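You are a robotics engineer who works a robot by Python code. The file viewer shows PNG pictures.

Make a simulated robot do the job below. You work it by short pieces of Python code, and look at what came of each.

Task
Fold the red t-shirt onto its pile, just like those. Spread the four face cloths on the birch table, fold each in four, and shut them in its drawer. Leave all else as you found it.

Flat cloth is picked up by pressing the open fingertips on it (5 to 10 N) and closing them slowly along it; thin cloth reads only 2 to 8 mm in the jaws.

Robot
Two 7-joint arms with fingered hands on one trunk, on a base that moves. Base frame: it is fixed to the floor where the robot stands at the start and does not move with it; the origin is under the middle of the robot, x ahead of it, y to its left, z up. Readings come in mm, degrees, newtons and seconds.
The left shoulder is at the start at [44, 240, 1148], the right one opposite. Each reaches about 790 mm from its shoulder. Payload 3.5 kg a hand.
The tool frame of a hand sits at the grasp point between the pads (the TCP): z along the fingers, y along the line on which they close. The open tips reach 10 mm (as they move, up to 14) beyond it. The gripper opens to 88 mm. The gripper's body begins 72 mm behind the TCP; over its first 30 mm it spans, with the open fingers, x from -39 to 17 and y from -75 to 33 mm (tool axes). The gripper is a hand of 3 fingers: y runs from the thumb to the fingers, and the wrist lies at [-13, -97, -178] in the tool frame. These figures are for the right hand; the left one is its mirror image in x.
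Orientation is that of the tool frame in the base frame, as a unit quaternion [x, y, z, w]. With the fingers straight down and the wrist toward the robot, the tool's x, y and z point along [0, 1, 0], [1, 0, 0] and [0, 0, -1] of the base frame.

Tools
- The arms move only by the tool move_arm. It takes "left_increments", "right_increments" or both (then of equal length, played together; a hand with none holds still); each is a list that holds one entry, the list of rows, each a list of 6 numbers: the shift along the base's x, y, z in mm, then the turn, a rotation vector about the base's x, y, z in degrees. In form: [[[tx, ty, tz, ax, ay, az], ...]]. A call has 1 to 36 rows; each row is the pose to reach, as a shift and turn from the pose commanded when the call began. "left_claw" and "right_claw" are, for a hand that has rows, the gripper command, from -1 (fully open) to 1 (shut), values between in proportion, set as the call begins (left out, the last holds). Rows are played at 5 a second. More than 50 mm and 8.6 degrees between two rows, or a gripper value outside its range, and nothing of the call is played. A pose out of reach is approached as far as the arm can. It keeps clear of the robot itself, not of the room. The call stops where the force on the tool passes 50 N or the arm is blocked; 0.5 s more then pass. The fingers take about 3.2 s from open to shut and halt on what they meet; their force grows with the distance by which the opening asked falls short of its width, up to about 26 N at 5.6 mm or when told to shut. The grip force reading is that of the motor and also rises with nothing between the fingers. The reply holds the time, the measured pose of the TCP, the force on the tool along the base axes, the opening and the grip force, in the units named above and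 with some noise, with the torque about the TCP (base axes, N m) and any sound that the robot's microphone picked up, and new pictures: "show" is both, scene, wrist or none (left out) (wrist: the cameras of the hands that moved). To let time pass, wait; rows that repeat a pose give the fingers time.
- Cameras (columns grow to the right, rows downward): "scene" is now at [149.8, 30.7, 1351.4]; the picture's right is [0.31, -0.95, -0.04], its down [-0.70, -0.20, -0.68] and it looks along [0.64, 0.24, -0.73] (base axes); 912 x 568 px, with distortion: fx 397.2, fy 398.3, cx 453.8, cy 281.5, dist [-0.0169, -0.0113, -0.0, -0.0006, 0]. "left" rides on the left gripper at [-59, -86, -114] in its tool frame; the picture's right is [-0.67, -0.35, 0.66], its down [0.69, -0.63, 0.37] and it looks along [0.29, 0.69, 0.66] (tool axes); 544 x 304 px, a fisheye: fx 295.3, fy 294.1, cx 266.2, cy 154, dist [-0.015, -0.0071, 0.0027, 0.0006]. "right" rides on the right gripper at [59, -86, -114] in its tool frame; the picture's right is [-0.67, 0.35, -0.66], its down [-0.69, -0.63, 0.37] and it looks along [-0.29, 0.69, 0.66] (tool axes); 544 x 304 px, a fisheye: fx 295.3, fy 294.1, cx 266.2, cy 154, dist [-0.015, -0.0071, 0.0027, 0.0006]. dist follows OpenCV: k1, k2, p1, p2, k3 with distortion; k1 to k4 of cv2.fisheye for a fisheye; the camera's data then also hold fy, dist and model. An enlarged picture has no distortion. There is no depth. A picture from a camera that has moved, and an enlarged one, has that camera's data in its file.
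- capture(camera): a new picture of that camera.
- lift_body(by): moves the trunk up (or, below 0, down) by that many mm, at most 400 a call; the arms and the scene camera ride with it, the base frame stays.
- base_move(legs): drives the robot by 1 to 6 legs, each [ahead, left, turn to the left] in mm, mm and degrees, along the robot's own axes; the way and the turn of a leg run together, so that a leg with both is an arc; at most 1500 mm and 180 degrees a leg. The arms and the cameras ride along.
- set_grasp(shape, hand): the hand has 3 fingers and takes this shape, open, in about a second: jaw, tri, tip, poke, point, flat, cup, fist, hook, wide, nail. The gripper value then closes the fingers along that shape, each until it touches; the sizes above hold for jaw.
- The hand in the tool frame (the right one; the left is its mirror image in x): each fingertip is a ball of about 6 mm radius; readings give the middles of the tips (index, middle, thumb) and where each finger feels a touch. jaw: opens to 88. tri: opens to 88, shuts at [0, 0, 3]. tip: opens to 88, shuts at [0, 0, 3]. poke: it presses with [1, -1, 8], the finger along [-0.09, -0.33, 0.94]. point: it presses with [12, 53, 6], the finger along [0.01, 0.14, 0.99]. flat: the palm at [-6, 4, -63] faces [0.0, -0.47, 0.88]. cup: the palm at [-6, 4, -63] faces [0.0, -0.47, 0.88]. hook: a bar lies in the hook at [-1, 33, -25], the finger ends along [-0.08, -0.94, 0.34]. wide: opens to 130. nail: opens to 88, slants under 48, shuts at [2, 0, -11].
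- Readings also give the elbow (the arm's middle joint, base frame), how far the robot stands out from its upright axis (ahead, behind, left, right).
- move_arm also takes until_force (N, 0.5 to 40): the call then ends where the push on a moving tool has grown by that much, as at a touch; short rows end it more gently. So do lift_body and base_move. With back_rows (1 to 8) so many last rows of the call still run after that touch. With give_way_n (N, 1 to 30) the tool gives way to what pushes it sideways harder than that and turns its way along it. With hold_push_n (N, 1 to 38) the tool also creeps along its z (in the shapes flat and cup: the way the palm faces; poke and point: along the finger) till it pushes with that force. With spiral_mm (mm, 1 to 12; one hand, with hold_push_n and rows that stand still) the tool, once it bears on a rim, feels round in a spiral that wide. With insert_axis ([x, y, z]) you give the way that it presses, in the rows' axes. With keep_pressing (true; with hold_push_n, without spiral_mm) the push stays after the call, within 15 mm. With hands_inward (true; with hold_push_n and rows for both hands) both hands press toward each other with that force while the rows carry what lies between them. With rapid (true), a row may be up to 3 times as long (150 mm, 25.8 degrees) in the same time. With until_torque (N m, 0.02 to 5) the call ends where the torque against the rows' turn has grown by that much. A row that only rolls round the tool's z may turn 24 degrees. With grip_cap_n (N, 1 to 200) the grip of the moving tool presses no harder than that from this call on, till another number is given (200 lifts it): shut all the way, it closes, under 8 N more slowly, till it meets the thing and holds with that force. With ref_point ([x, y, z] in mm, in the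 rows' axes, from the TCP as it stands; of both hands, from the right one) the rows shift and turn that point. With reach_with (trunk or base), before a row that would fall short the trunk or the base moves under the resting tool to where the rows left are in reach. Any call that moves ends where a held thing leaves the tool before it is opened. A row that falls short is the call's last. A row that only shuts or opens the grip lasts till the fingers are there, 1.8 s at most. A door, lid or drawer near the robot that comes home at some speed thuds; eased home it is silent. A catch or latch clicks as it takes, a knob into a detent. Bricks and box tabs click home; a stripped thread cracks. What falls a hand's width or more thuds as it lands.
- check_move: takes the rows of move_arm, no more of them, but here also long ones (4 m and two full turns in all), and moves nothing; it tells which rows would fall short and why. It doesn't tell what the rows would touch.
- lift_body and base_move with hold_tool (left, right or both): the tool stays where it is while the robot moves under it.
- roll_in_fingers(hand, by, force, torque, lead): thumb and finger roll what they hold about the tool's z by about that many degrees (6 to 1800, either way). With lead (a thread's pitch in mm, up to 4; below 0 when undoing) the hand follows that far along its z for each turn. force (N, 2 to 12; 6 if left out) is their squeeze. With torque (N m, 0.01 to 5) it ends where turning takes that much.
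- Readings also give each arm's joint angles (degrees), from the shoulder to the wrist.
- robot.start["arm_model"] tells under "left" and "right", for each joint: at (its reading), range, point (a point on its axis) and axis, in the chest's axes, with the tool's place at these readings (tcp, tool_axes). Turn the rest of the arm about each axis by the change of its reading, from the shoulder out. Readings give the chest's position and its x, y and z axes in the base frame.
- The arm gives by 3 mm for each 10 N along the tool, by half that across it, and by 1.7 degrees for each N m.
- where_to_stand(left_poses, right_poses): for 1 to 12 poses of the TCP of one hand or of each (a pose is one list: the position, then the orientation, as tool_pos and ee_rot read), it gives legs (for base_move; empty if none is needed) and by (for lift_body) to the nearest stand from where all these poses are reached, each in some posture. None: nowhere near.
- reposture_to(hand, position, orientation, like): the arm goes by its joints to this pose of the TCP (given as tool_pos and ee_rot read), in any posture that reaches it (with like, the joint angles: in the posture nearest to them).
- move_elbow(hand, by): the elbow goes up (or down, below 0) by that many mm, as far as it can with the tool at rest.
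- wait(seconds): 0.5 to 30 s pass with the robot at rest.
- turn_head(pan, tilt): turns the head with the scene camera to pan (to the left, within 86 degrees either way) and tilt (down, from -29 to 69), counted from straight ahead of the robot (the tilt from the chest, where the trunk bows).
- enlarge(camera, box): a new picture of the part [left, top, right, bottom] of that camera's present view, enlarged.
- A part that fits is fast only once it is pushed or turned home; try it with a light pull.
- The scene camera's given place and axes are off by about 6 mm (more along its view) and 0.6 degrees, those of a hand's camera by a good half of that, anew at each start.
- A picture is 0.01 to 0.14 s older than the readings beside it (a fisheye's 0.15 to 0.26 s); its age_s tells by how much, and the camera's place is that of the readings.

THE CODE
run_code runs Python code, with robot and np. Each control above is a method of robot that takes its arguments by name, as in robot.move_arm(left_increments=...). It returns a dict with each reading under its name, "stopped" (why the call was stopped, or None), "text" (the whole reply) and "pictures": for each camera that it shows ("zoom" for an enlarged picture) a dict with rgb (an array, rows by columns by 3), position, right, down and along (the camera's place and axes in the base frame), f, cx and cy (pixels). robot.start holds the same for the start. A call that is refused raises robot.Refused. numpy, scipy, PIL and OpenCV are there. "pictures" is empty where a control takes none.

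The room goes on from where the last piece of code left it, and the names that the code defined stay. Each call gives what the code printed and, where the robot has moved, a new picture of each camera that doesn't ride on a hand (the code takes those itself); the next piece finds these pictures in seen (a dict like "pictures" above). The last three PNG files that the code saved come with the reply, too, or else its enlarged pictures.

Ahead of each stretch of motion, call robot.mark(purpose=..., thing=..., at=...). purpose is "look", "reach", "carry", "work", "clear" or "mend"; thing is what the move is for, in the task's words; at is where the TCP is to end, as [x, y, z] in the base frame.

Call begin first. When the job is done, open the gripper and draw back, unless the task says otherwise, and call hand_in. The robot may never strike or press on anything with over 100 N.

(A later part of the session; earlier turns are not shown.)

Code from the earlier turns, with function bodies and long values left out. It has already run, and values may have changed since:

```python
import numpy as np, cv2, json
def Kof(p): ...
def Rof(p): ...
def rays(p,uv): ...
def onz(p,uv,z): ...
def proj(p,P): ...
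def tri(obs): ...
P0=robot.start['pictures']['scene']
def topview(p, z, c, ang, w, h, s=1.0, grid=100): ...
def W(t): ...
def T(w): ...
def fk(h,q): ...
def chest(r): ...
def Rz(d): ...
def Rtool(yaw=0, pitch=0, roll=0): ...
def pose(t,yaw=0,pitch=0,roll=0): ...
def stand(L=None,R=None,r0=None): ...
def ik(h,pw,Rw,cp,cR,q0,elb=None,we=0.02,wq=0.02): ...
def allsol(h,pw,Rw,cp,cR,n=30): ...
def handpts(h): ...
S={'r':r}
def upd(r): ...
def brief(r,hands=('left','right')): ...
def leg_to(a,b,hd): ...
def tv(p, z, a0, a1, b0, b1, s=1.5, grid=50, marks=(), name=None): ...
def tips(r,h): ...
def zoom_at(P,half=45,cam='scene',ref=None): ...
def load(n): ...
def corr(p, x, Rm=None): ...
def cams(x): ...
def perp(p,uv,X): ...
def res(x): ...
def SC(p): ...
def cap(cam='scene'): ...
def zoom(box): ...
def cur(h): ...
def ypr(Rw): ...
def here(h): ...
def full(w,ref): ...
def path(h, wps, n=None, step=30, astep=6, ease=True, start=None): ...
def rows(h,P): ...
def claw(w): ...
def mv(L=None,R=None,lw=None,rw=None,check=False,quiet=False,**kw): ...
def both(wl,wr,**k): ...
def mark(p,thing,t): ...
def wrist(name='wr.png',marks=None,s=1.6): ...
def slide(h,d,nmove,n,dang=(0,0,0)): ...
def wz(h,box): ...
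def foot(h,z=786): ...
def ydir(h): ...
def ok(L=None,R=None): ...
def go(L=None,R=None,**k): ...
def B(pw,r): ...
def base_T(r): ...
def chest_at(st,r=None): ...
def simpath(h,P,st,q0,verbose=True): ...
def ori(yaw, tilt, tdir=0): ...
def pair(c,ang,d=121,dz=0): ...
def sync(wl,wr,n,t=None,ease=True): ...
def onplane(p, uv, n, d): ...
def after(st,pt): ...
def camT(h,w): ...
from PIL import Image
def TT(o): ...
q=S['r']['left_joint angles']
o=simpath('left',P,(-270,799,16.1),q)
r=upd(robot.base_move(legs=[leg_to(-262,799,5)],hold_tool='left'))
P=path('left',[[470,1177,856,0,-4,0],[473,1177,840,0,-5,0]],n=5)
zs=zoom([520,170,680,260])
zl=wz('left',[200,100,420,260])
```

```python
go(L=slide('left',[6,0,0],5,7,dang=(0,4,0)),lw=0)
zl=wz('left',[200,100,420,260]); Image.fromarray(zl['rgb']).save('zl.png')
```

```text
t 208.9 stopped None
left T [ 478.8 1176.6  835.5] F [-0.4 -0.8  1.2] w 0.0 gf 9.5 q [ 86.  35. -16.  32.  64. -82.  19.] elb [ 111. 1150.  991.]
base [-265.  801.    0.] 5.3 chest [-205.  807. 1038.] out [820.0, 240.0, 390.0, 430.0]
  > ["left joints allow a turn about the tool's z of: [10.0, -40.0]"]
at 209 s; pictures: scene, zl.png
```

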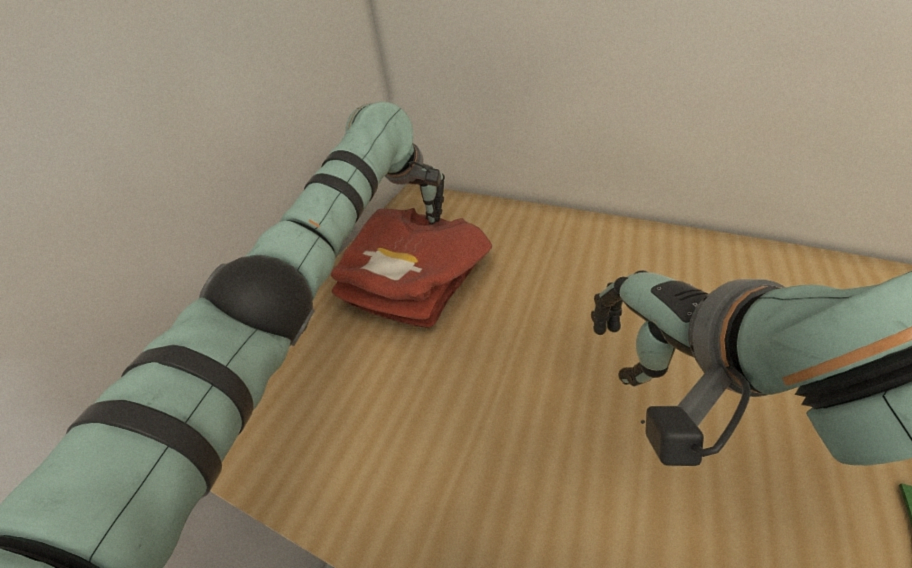

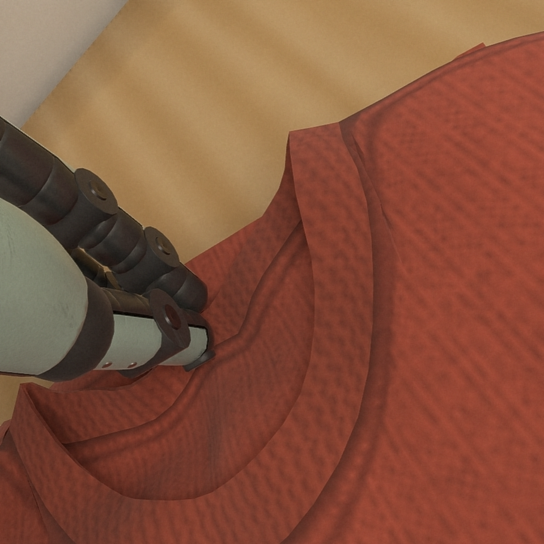

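```python
mark('work','red t-shirt top half',[130,1180,812])
go(L=path('left',[[465,1178,865,0,3,0],[425,1178,895,0,14,0]],n=6))
zs=zoom([310,160,530,340]); Image.fromarray(zs['rgb']).save('zs.png')
w=wrist()
```

```text
t 211.3 stopped None
left T [ 425.1 1178.   894.8] F [ 0.8  0.1 -0.8] w 0.0 gf 3.5 q [ 62.  46.  -8.  83.  64. -85.  38.] elb [  33. 1233.  913.]
base [-265.  801.    0.] 5.3 chest [-205.  807. 1038.] out [750.0, 240.0, 480.0, 430.0]
  > ["left joints allow a turn about the tool's z of: [70.0, -120.0]"]
at 211 s; pictures: scene, zs.png, wr.png
```

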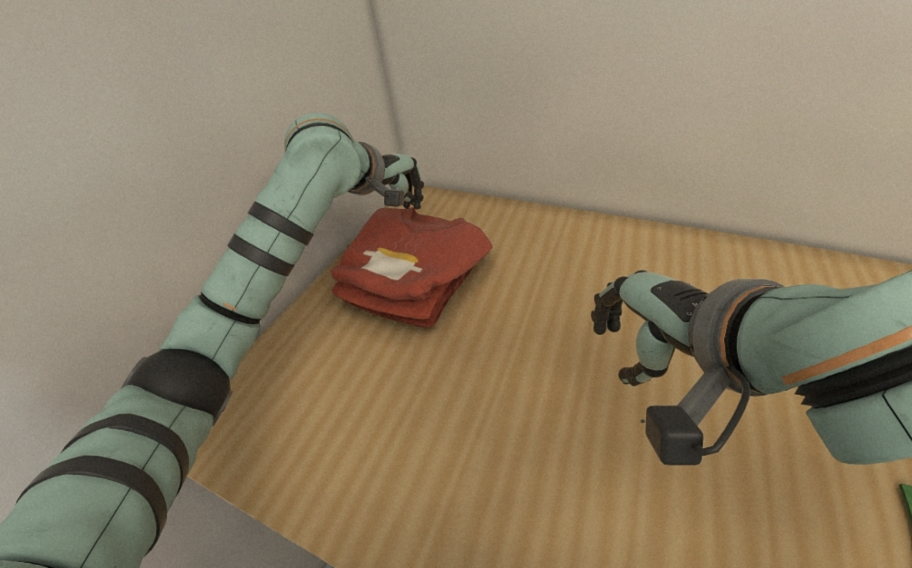

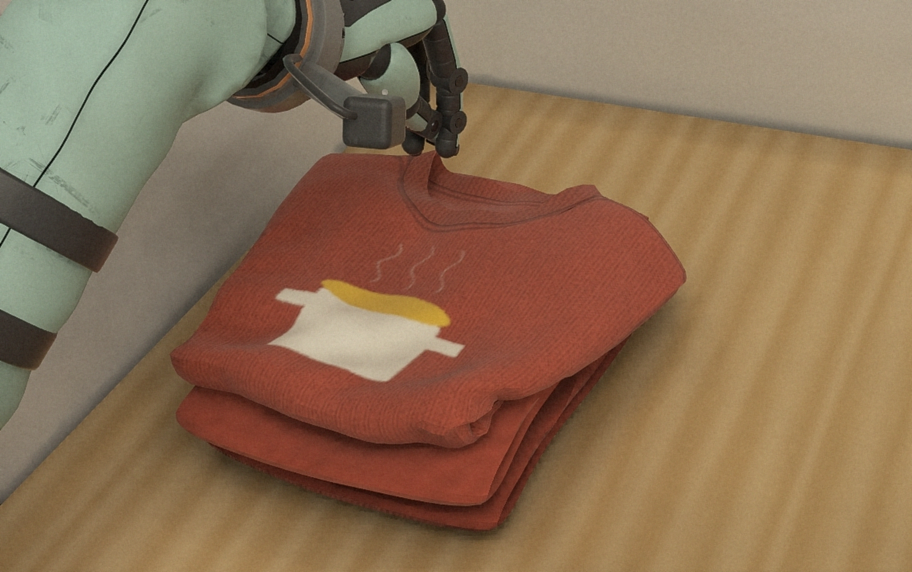

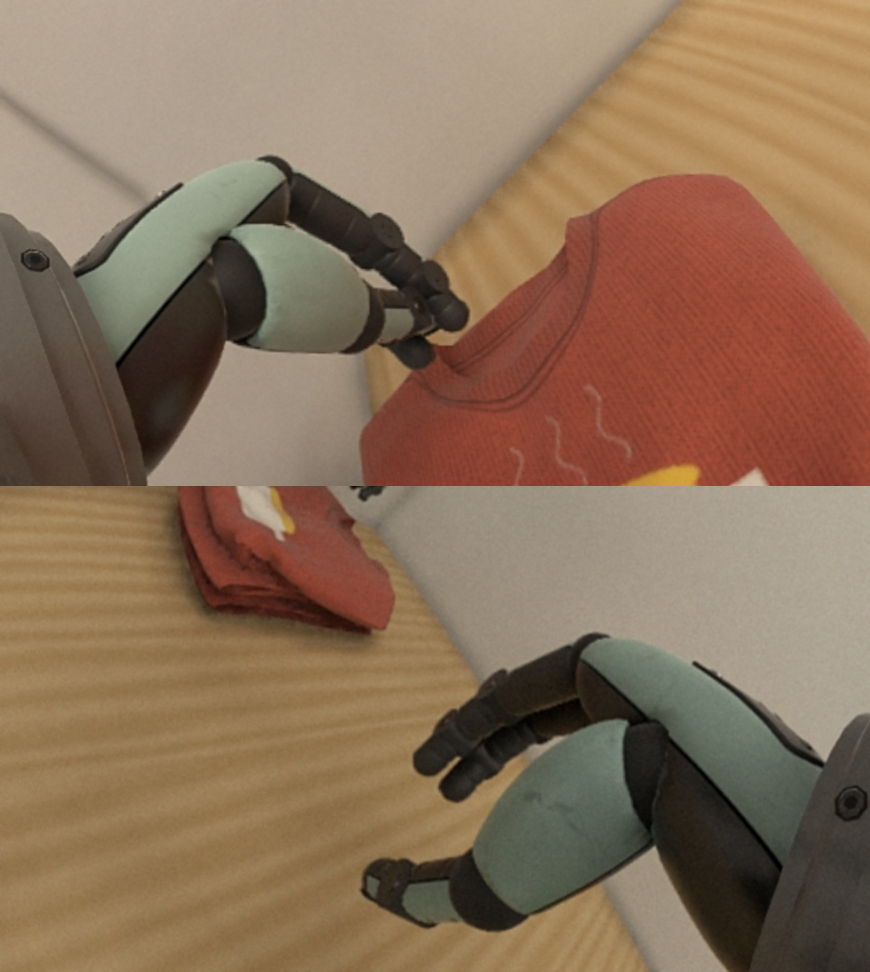

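```python
mark('mend','red t-shirt collar',[448,1177,838])
go(L=path('left',[[446,1177,866,0,-2,0],[448,1177,843,0,-7,0]],n=7),lw=42)
mv(L=slide('left',[0,0,0],1,4),hold_push_n=3)
zl=wz('left',[200,100,420,260]); Image.fromarray(zl['rgb']).save('zl.png')
print(T(tips(S['r'],'left')).round())
```

```text
t 213.3 stopped None
left T [ 448.1 1176.5  842.5] F [ 0.2 -0.6  0. ] w 42.5 gf 0.0 q [ 79.  39. -15.  49.  70. -94.  30.] elb [  91. 1179.  962.]
base [-265.  801.    0.] 5.3 chest [-204.  807. 1038.] out [800.0, 240.0, 420.0, 430.0]
  > ["left joints allow a turn about the tool's z of: [30.0, -60.0]"]
t 214.6 stopped None
left T [ 447.8 1177.1  838.6] F [-0.8 -0.2  1.5] w 42.3 gf 0.1 q [ 78.  39. -15.  50.  70. -94.  30.] elb [  90. 1180.  960.]
base [-265.  801.    0.] 5.3 chest [-205.  807. 1038.] out [800.0, 240.0, 420.0, 430.0]
  > ["left joints allow a turn about the tool's z of: [30.0, -60.0]"]
[[ 474. 1172.  832.]
 [ 474. 1186.  833.]
 [ 419. 1177.  840.]]
at 215 s; pictures: scene, zl.png
```

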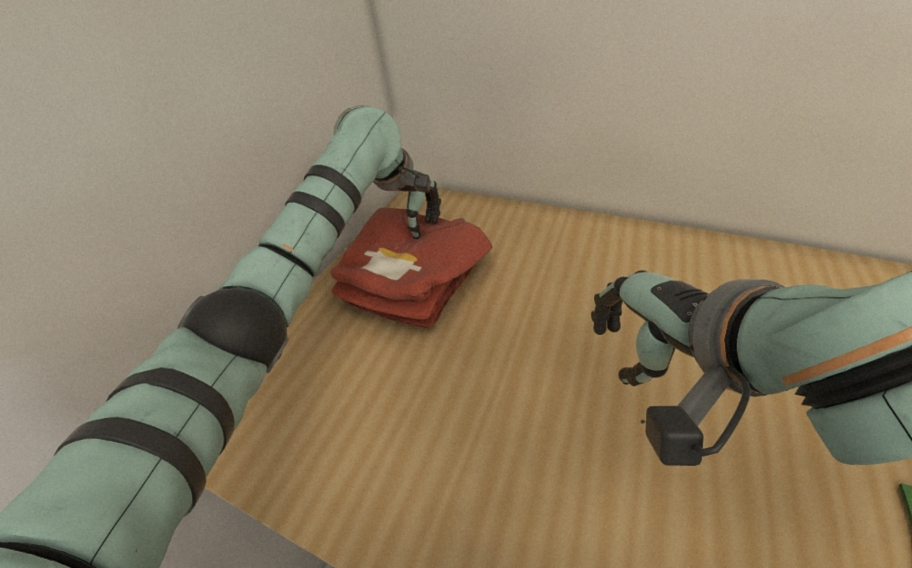

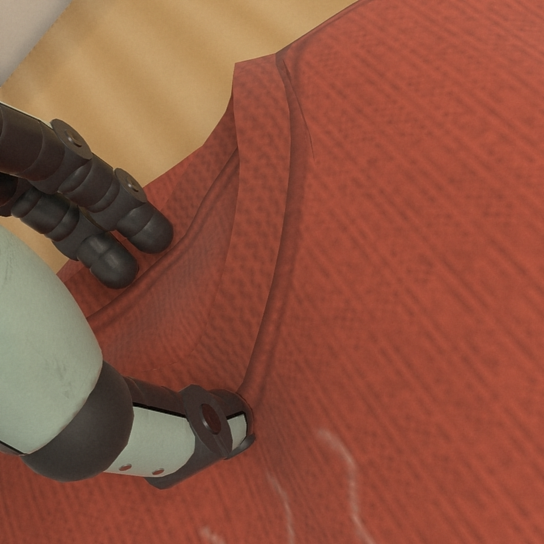

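```python
mv(L=slide('left',[-8,0,0],7,9),lw=0,hold_push_n=3)
zl=wz('left',[200,100,420,260]); Image.fromarray(zl['rgb']).save('zl.png')
mark('work','red t-shirt top half',[130,1180,812])
go(L=path('left',[[434,1177,862,0,0,0],[415,1177,886,0,10,0]],n=5))
zs=zoom([310,160,530,340]); Image.fromarray(zs['rgb']).save('zs.png')
w=wrist()
```

```text
t 217.0 stopped None
left T [ 439.3 1176.8  836.8] F [0.5 0.1 2.7] w 0.0 gf 25.5 q [ 76.  40. -15.  54.  71. -96.  32.] elb [  83. 1187.  951.]
base [-265.  801.    0.] 5.3 chest [-205.  807. 1038.] out [780.0, 240.0, 420.0, 430.0]
  > ["left joints allow a turn about the tool's z of: [30.0, -70.0]"]
t 218.5 stopped None
left T [ 413.5 1177.6  884.4] F [-0.3  0.8 -0.3] w 0.0 gf 25.5 q [ 62.  46.  -9.  83.  67. -90.  40.] elb [  33. 1234.  913.]
base [-265.  801.    0.] 5.3 chest [-205.  807. 1038.] out [740.0, 240.0, 480.0, 430.0]
  > ["left joints allow a turn about the tool's z of: [70.0, -120.0]"]
at 219 s; pictures: scene, zl.png, zs.png, wr.png
```

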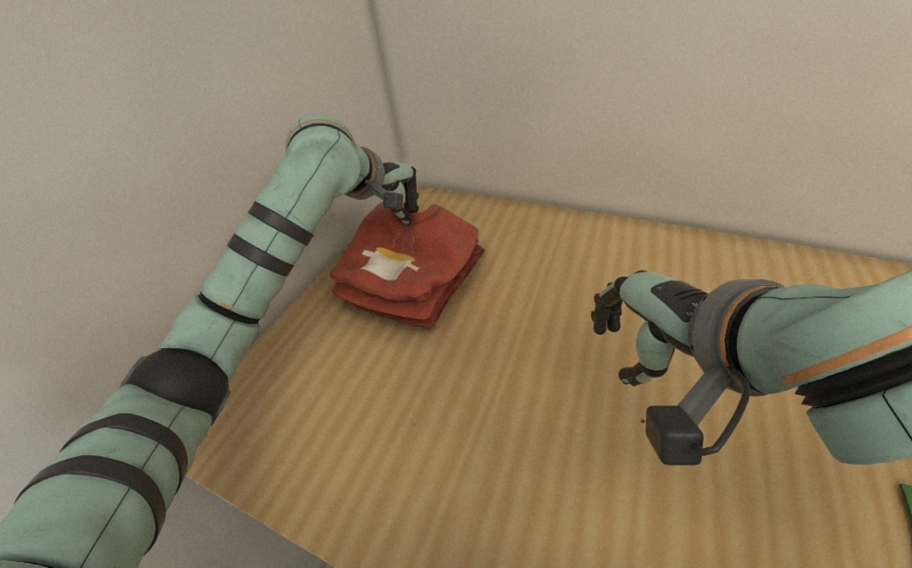

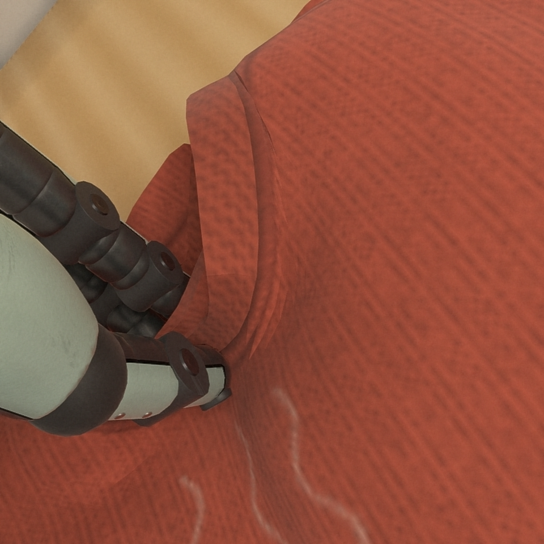

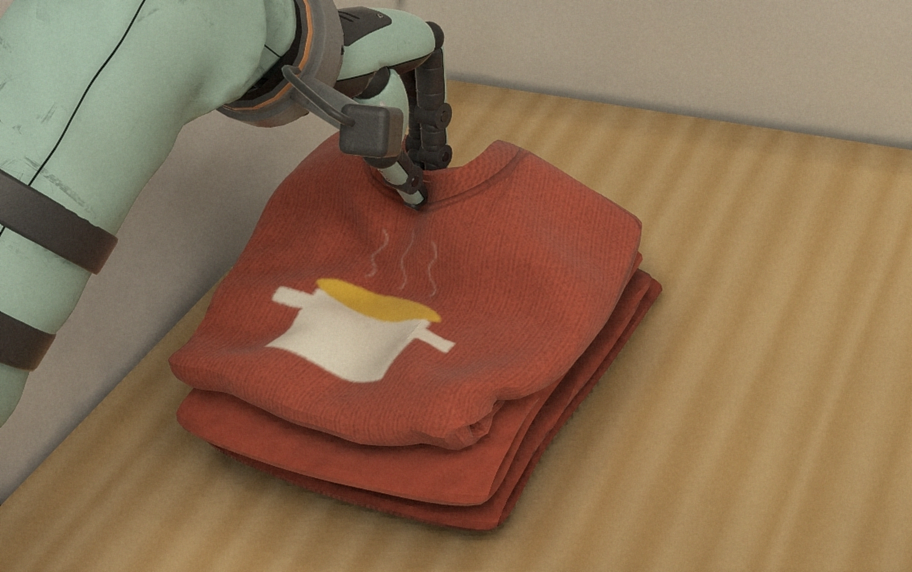

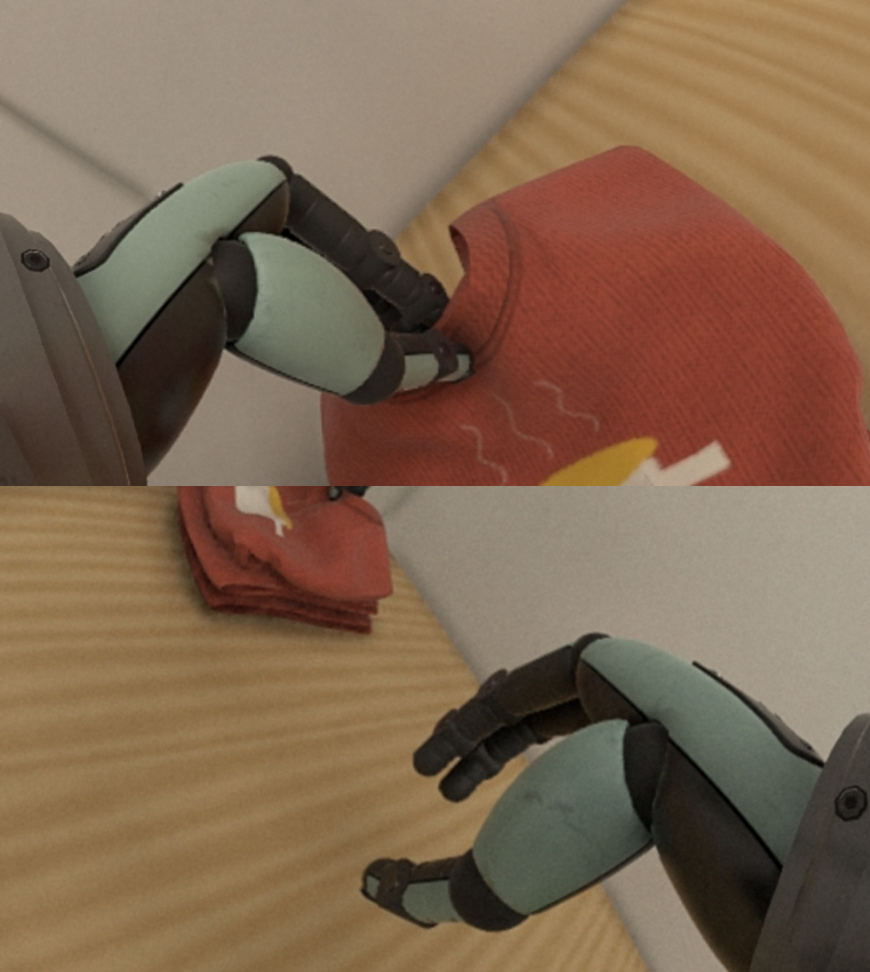

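```python
zr=wz('right',[100,0,280,110]); Image.fromarray(zr['rgb']).save('zr.png')
zl=wz('left',[180,70,544,304]); Image.fromarray(zl['rgb']).save('zl.png')
zs2=zoom([420,190,510,290]); Image.fromarray(zs2['rgb']).save('zs2.png')
X,e=tri([(zs,(641,222)),(w['left'],(633/1.6,147/1.6)),(w['right'],(392/1.6,(595-486)/1.6))]); print(T(X).round(),np.round(e,1))
X,e=tri([(zs,(499,140)),(w['left'],(450/1.6,226/1.6))]); print(T(X).round(),np.round(e,1))
```

```text
[ 457. 1083.  845.] [0.5 1.  1.3]
[ 450. 1156.  886.] [0.3 0.3]
at 219 s; pictures: zr.png, zl.png, zs2.png
```

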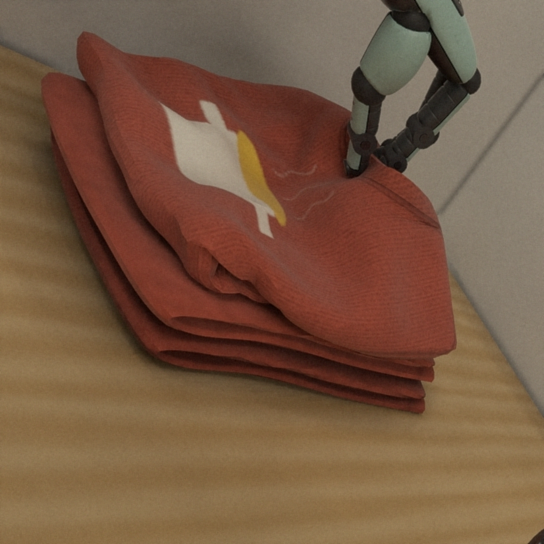

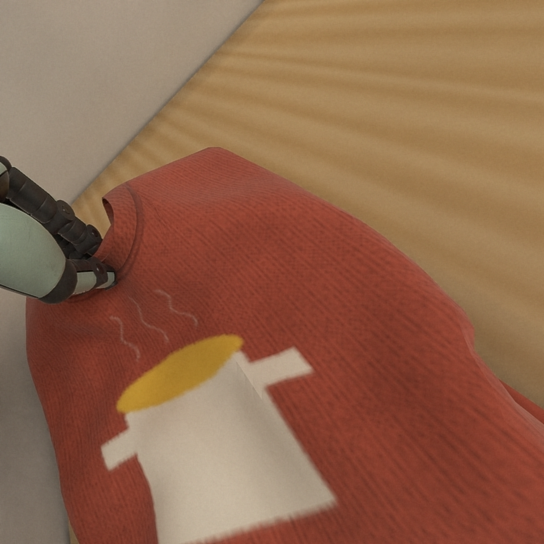

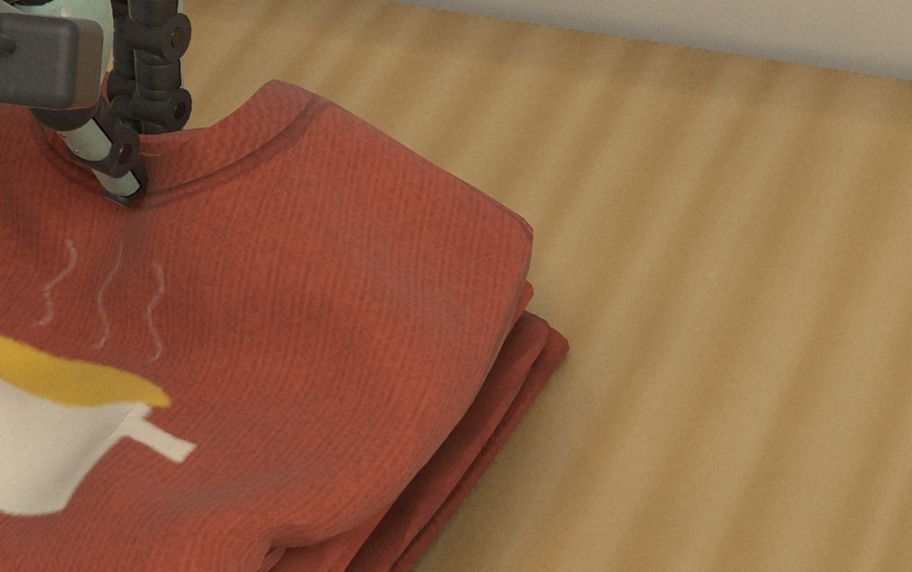

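```python
go(L=path('left',[[375,1178,912,4,16,0]],n=4))
r=upd(robot.base_move(legs=[leg_to(-455,801,5.3)])); brief(r)
zs=zoom([300,140,560,340]); Image.fromarray(zs['rgb']).save('zs.png')
w=wrist()
```

```text
t 220.6 stopped None
left T [ 374.9 1177.7  912.1] F [ 0.8  2.6 -1.3] w 0.0 gf 26.2 q [ 55.  50.  -5.  99.  66. -94.  51.] elb [   1. 1256.  902.]
base [-265.  801.    0.] 5.3 chest [-205.  807. 1038.] out [700.0, 240.0, 510.0, 430.0]
  > ["left joints allow a turn about the tool's z of: [120.0, -130.0]"]
t 222.8 stopped None
left T [ 185.6 1178.   911.2] F [ 0.9  0.7 -0.2] w 0.0 gf 26.1 q [ 55.  50.  -5.  99.  65. -93.  51.] elb [-189. 1257.  902.]
right T [ 26.2 847.7 934.4] F [ 0.2 -0.1 -0.9] w 35.8 gf 0.1 q [  86.   47.  -49.  130.   80. -101.   98.] elb [ -33.  479. 1000.]
base [-452.  799.    0.] 5.5 chest [-395.  807. 1038.] out [700.0, 240.0, 510.0, 430.0]
at 223 s; pictures: scene, zs.png, wr.png
```

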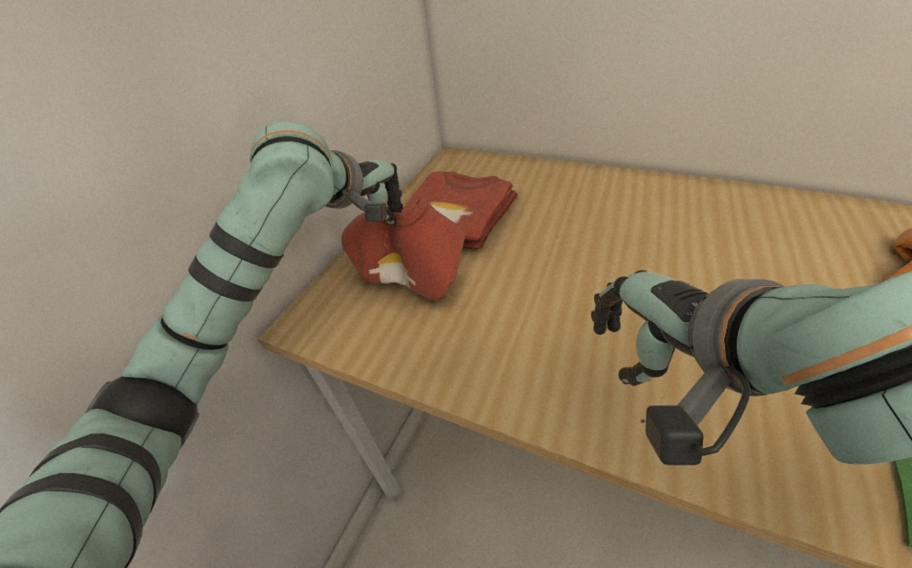

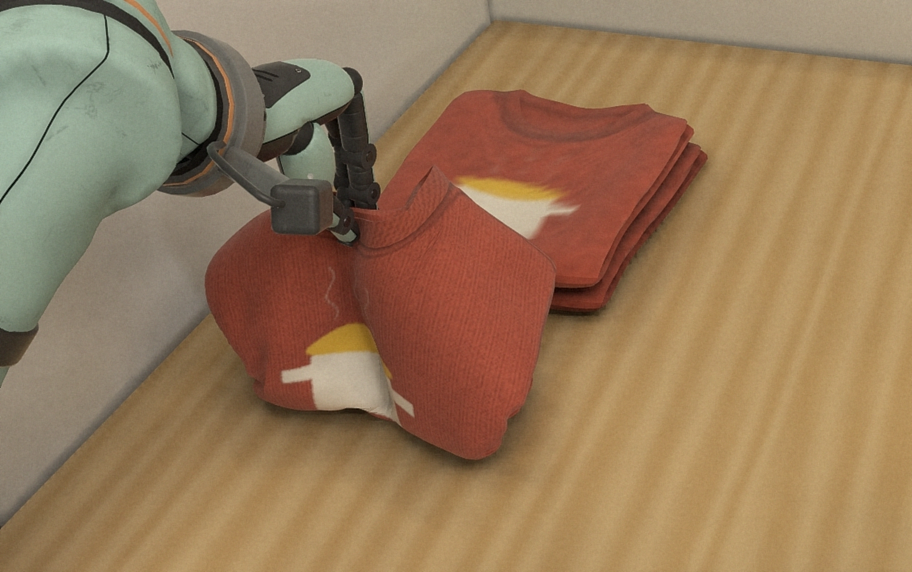

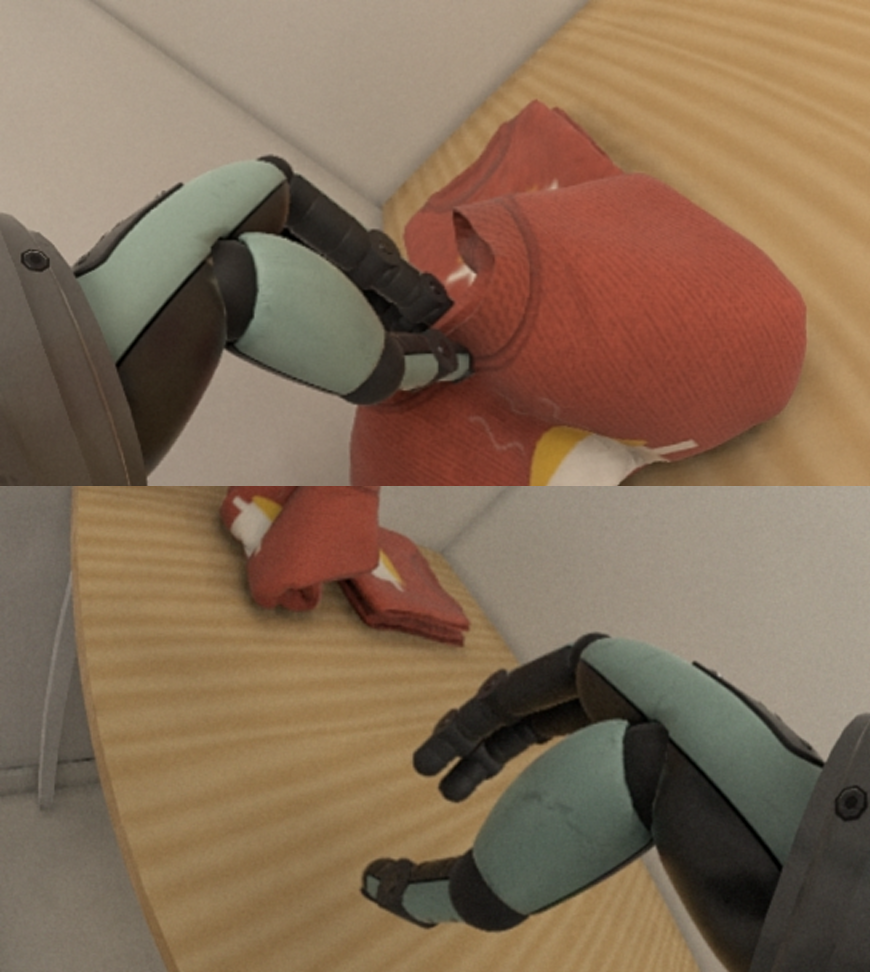

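```python
zr=wz('right',[120,0,260,100]); Image.fromarray(zr['rgb']).save('zr.png')
zs2=zoom([380,190,490,310]); Image.fromarray(zs2['rgb']).save('zs2.png')
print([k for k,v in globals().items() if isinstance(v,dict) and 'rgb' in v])
```

```text
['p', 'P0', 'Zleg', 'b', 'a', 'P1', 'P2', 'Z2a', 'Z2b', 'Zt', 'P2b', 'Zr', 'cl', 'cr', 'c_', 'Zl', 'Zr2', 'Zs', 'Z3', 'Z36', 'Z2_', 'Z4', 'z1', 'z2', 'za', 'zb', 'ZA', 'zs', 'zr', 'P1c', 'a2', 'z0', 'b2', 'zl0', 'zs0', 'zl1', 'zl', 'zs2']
at 224 s; pictures: zr.png, zs2.png
```

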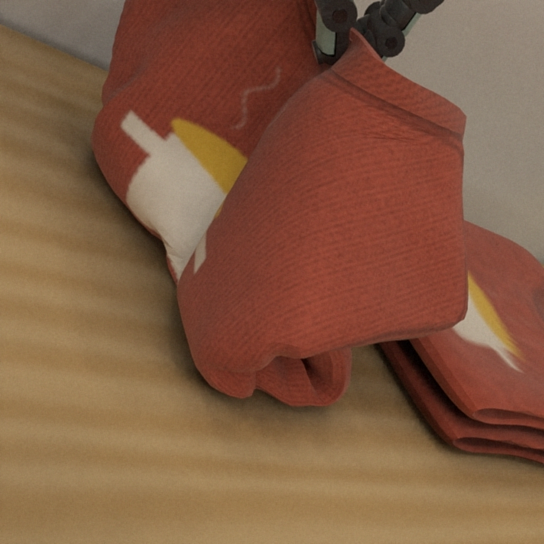

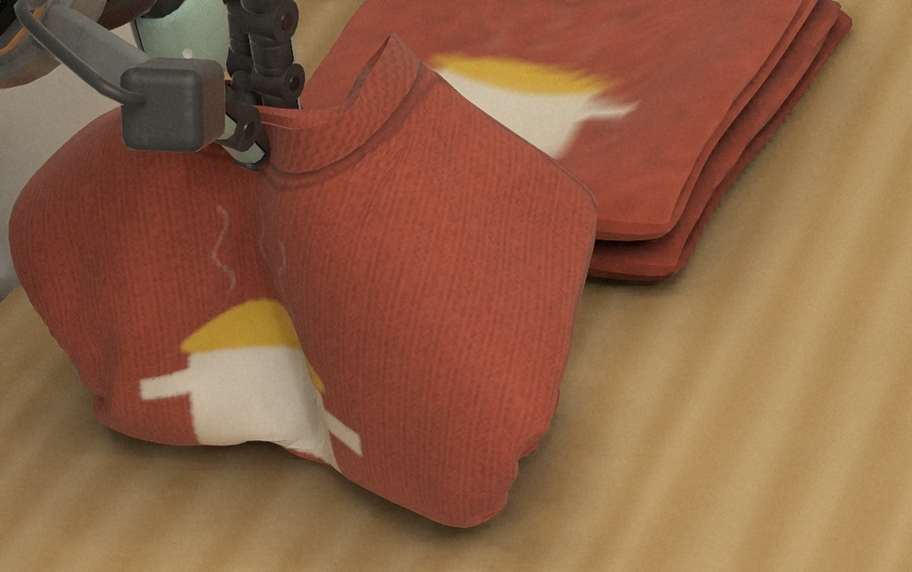

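```python
ims=[]
for k in ['P0','P1','P2','P2b','P1c','Zt','Z3','Z36','Z2_','z1','z2','za','zb','ZA','z0','a2']:
    im=cv2.resize(globals()[k]['rgb'],(456,284)); cv2.putText(im,k,(5,20),0,.7,(255,255,0),2); ims.append(im)
Image.fromarray(np.vstack([np.hstack(ims[i:i+4]) for i in range(0,16,4)])).save('all.png')
tv(P0,782,-30,670,500,1350,s=1.2,name='tv.png')
```

```text
at 224 s; pictures: all.png, tv.png
```

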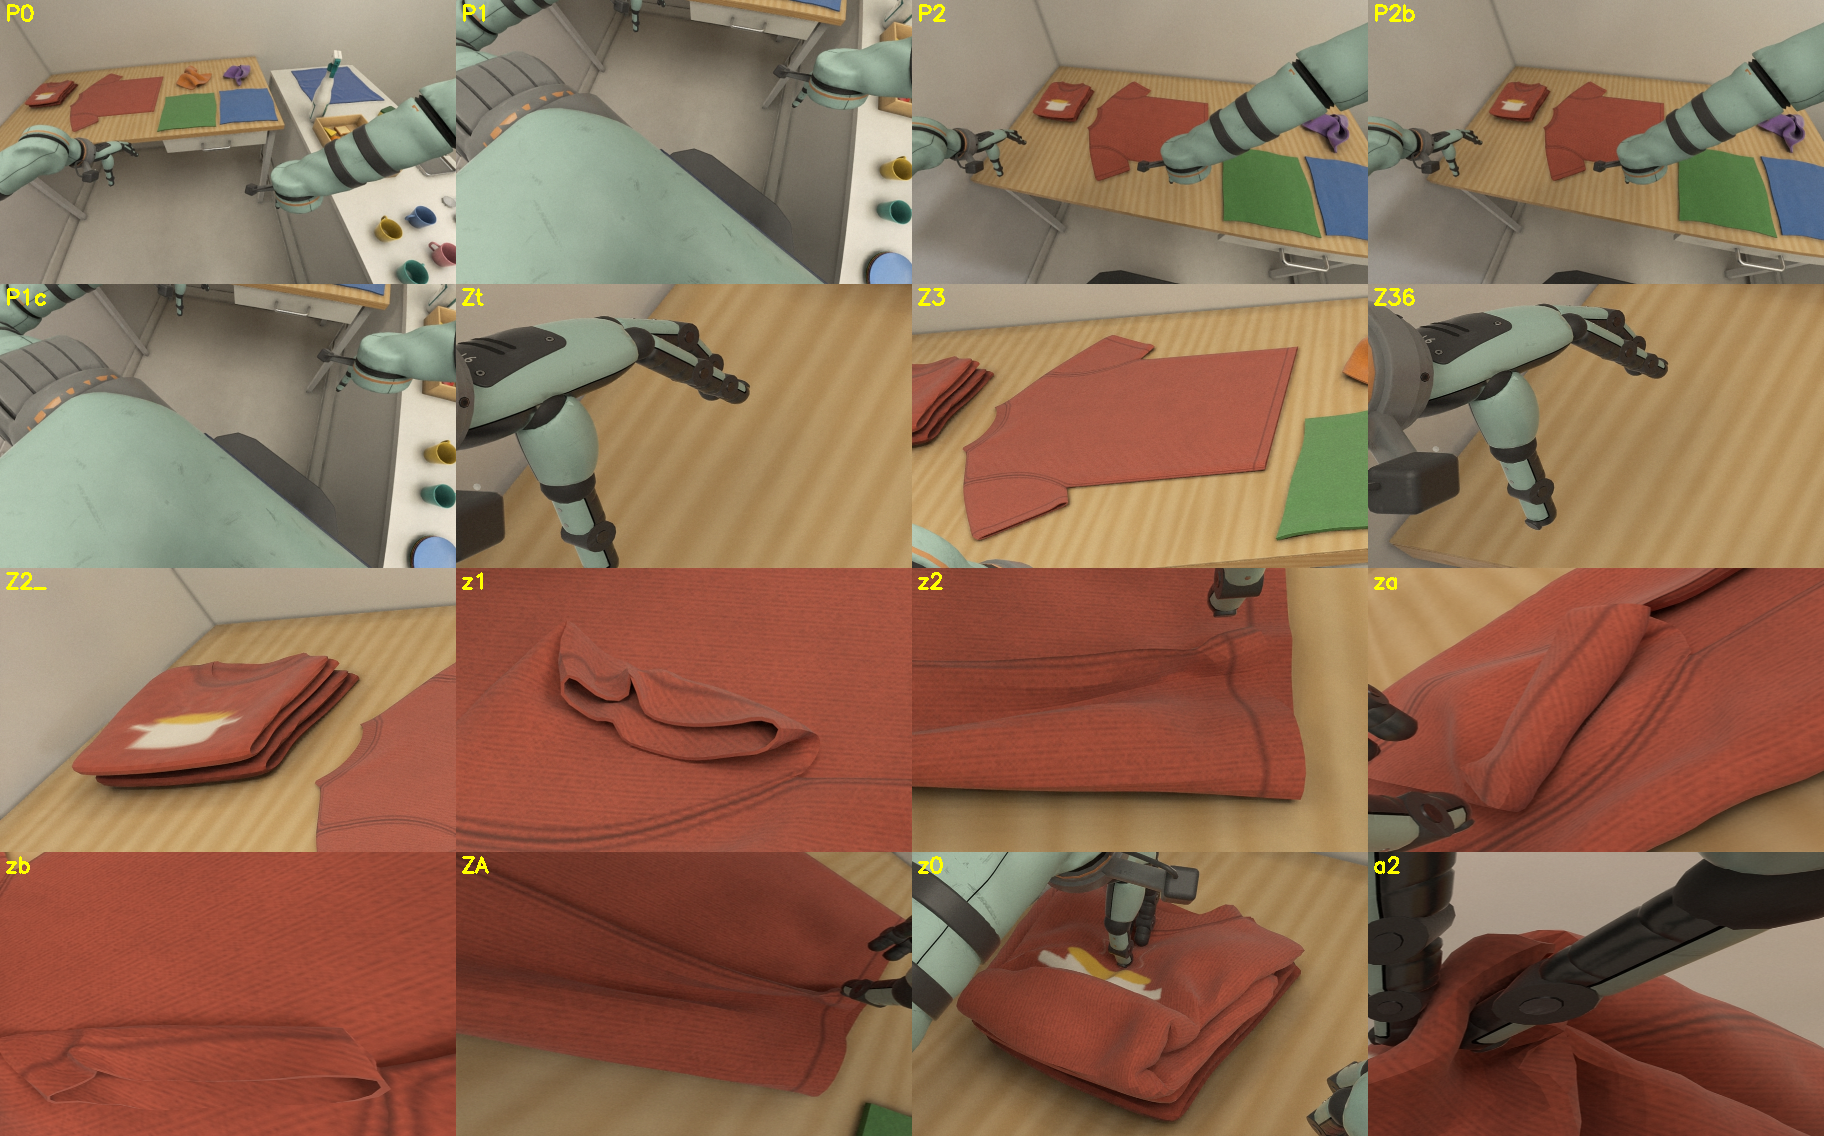

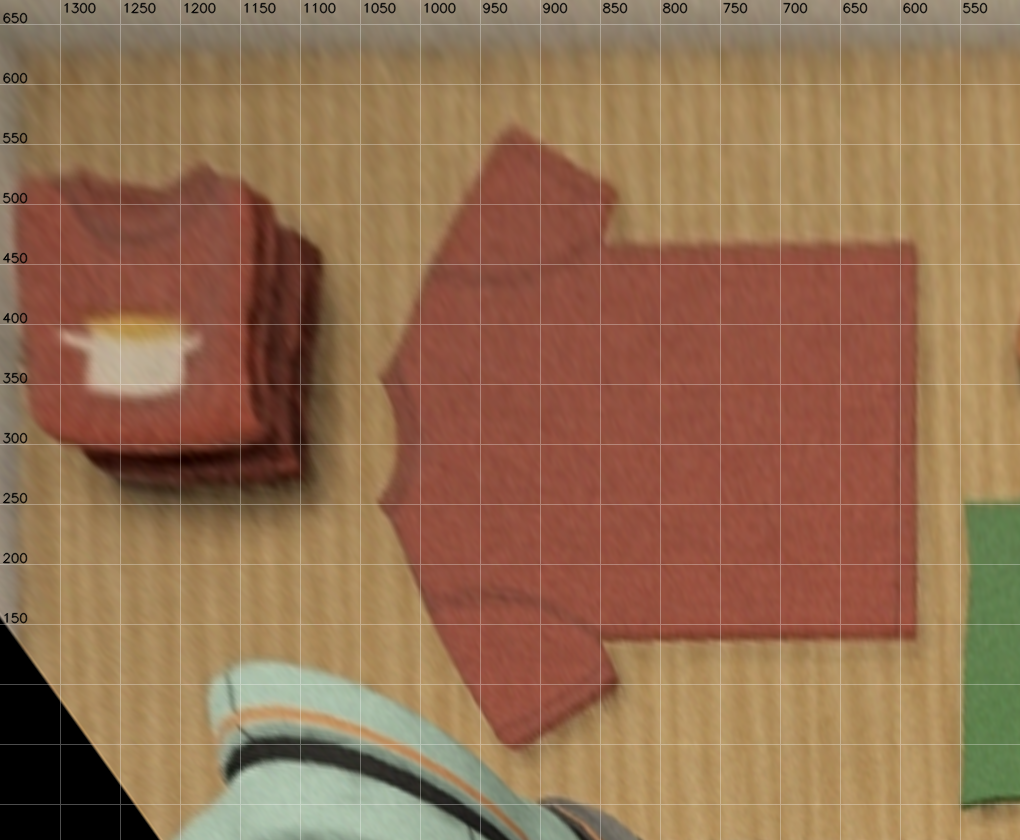

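```python
mark('mend','red t-shirt',[425,825,806])
L,R=both([[180,1150,965,3,14,0],[125,960,975,-8,10,0],[100,835,975,-10,8,0]],[[20,760,945,35,12,3],[20,600,950,20,10,0]],step=40)
o=simpath('left',L[-1:],(-452,799,5.5),S['r']['left_joint angles']); o=simpath('right',R[-1:],(-452,799,5.5),S['r']['right_joint angles'])
mv(L,R,check=True); print(len(L))
print(after((-275,815,0),[100,835,975]),after((-275,815,0),[20,600,950]))
```

```text
left [100. 835. 975. -10.   8.   0.] err 0.1 0.0 q [  89.   29.  -39.  107.   87. -130.  104.] elb [ -66. 1106.  984.] wrist [ -17.  869. 1138.]
right [ 20. 600. 950.  20.  10.   0.] err 2.2 0.3 q [ 40.  81.   2. 142.  98. -96.  79.] elb [-194.  299. 1001.] wrist [ -92.  544. 1109.]
every row is in reach
12
[278. 798. 975.] [176. 571. 950.]
at 224 s; pictures: scene
```

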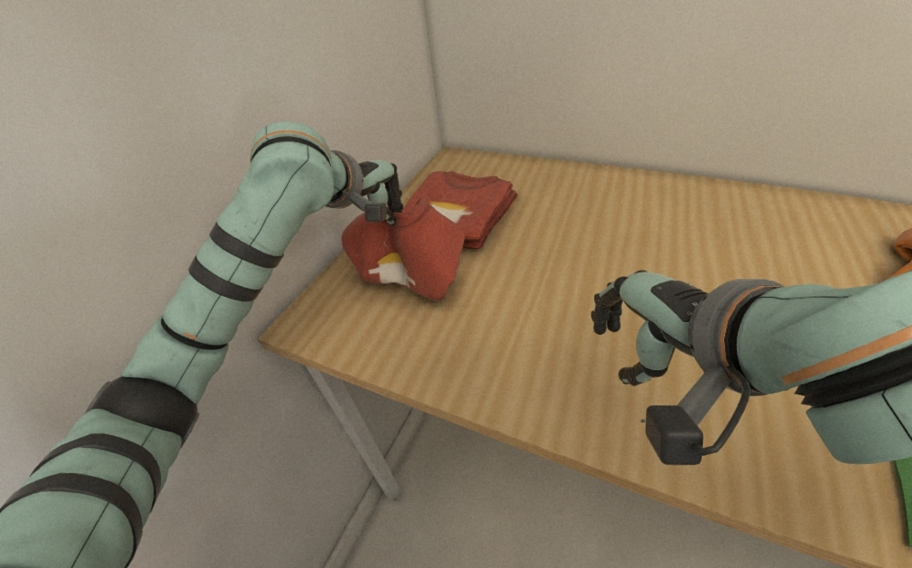

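```python
L,R=both([[182,1150,960,4,14,0],[135,970,968,5,10,0],[100,852,965,5,8,0]],[[35,760,945,35,14,3],[50,600,950,25,15,0]],step=40)
go(L,R)
r=upd(robot.base_move(legs=[leg_to(-275,825,0)])); brief(r)
r=upd(robot.turn_head(pan=0,tilt=32))
zs=zoom([330,150,590,400]); Image.fromarray(zs['rgb']).save('zs.png')
w=wrist()
```

```text
t 227.7 stopped None
left T [ 99.2 852.2 965.6] F [ 0.   1.6 -0.5] w 0.0 gf 26.1 q [  93.   31.  -46.  108.   95. -142.  128.] elb [ -65. 1112. 1007.]
right T [ 49.3 598.9 949.7] F [-0.2  0.8 -1.8] w 35.8 gf 0.1 q [ 37. 102.  -7. 138.  84. -58.  67.] elb [-237.  291. 1097.]
base [-452.  799.    0.] 5.5 chest [-395.  805. 1038.] out [590.0, 240.0, 340.0, 600.0]
  > ["left joints allow a turn about the tool's z of: [150.0, -80.0]", "right joints allow a turn about the tool's z of: [60.0, -110.0]"]
t 229.9 stopped None
left T [279.6 822.9 965.9] F [ 0.7 -0.4 -0.6] w 0.0 gf 26.3 q [  93.   31.  -46.  108.   95. -142.  128.] elb [ 142. 1097. 1007.]
right T [204.9 576.4 950. ] F [-0.4  0.4 -1.8] w 35.8 gf 0.0 q [ 37. 102.  -7. 138.  84. -58.  67.] elb [-110.  298. 1097.]
base [-273.  825.    0.] 0.0 chest [-216.  824. 1038.] out [590.0, 260.0, 340.0, 600.0]
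at 232 s; pictures: scene, zs.png, wr.png
```

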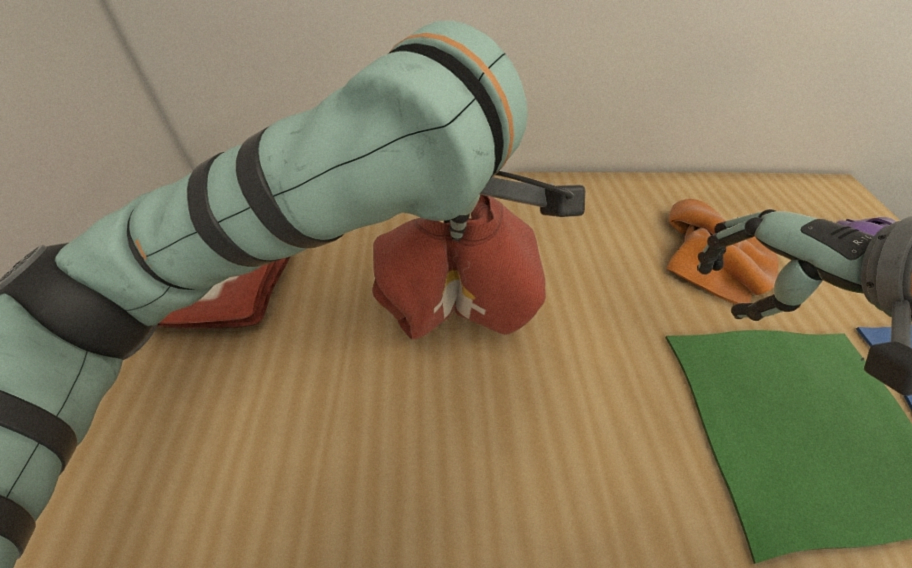

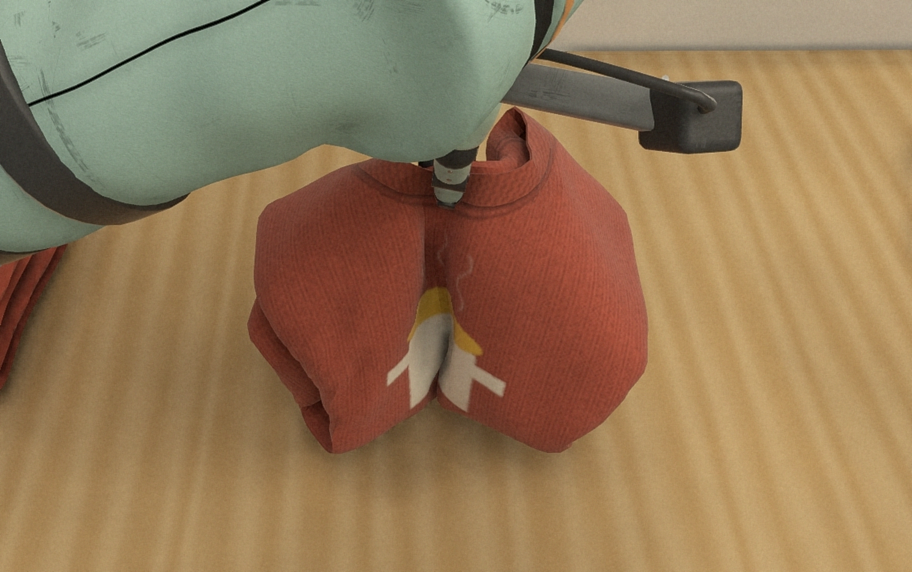

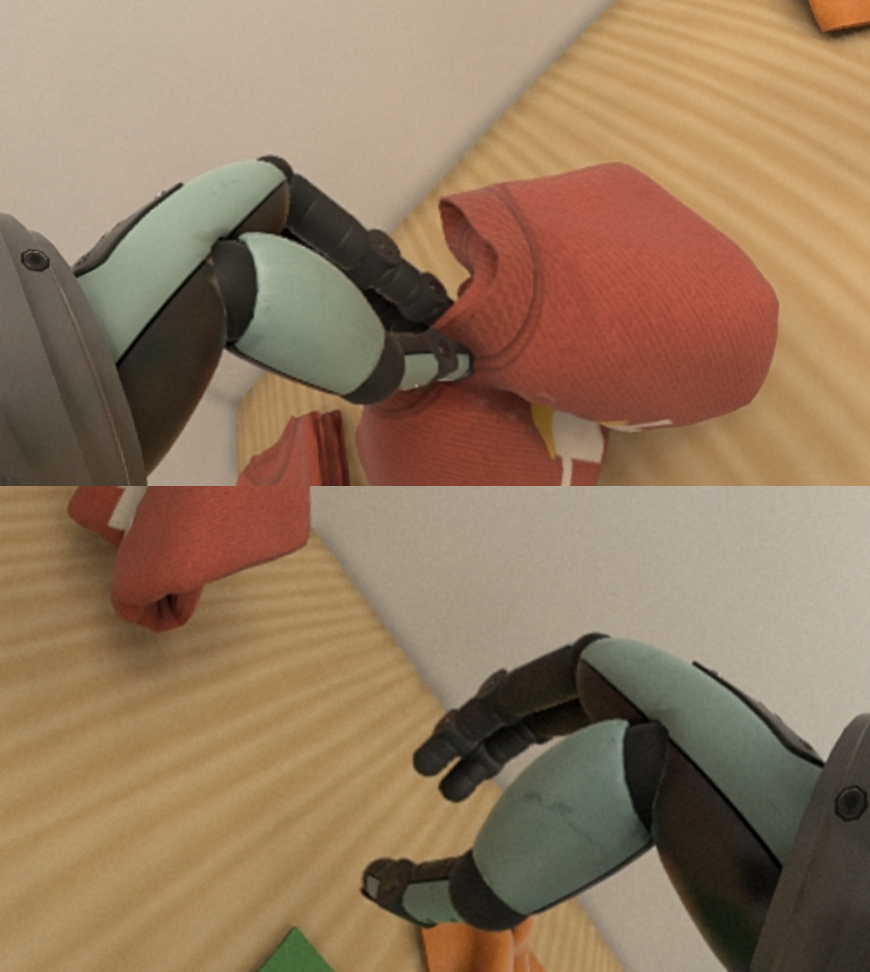

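```python
P=path('left',[[290,823,935,0,6,0],[350,823,880,0,4,0],[405,823,830,0,2,0],[428,823,808,0,0,0]],step=22)
simpath('left',P[-1:],(-273,825,0),S['r']['left_joint angles'])
go(L=P)
zs=zoom([330,150,590,400]); Image.fromarray(zs['rgb']).save('zs.png')
w=wrist()
```

```text
left [428. 823. 808.   0.  -0.   0.] err 0.1 0.0 q [ 90.  22. -57.  60.  65. -87.  82.] elb [ 140. 1050.  971.] wrist [331. 836. 986.]
t 235.7 stopped None
left T [428.  823.  808.3] F [-0.9  0.3  1.3] w 0.0 gf 25.7 q [ 87.  19. -48.  61.  60. -92.  80.] elb [ 133. 1045.  953.]
base [-273.  825.    0.] 0.0 chest [-216.  824. 1038.] out [740.0, 260.0, 300.0, 600.0]
  > ["left joints allow a turn about the tool's z of: [70.0, -40.0]"]
at 236 s; pictures: scene, zs.png, wr.png
```

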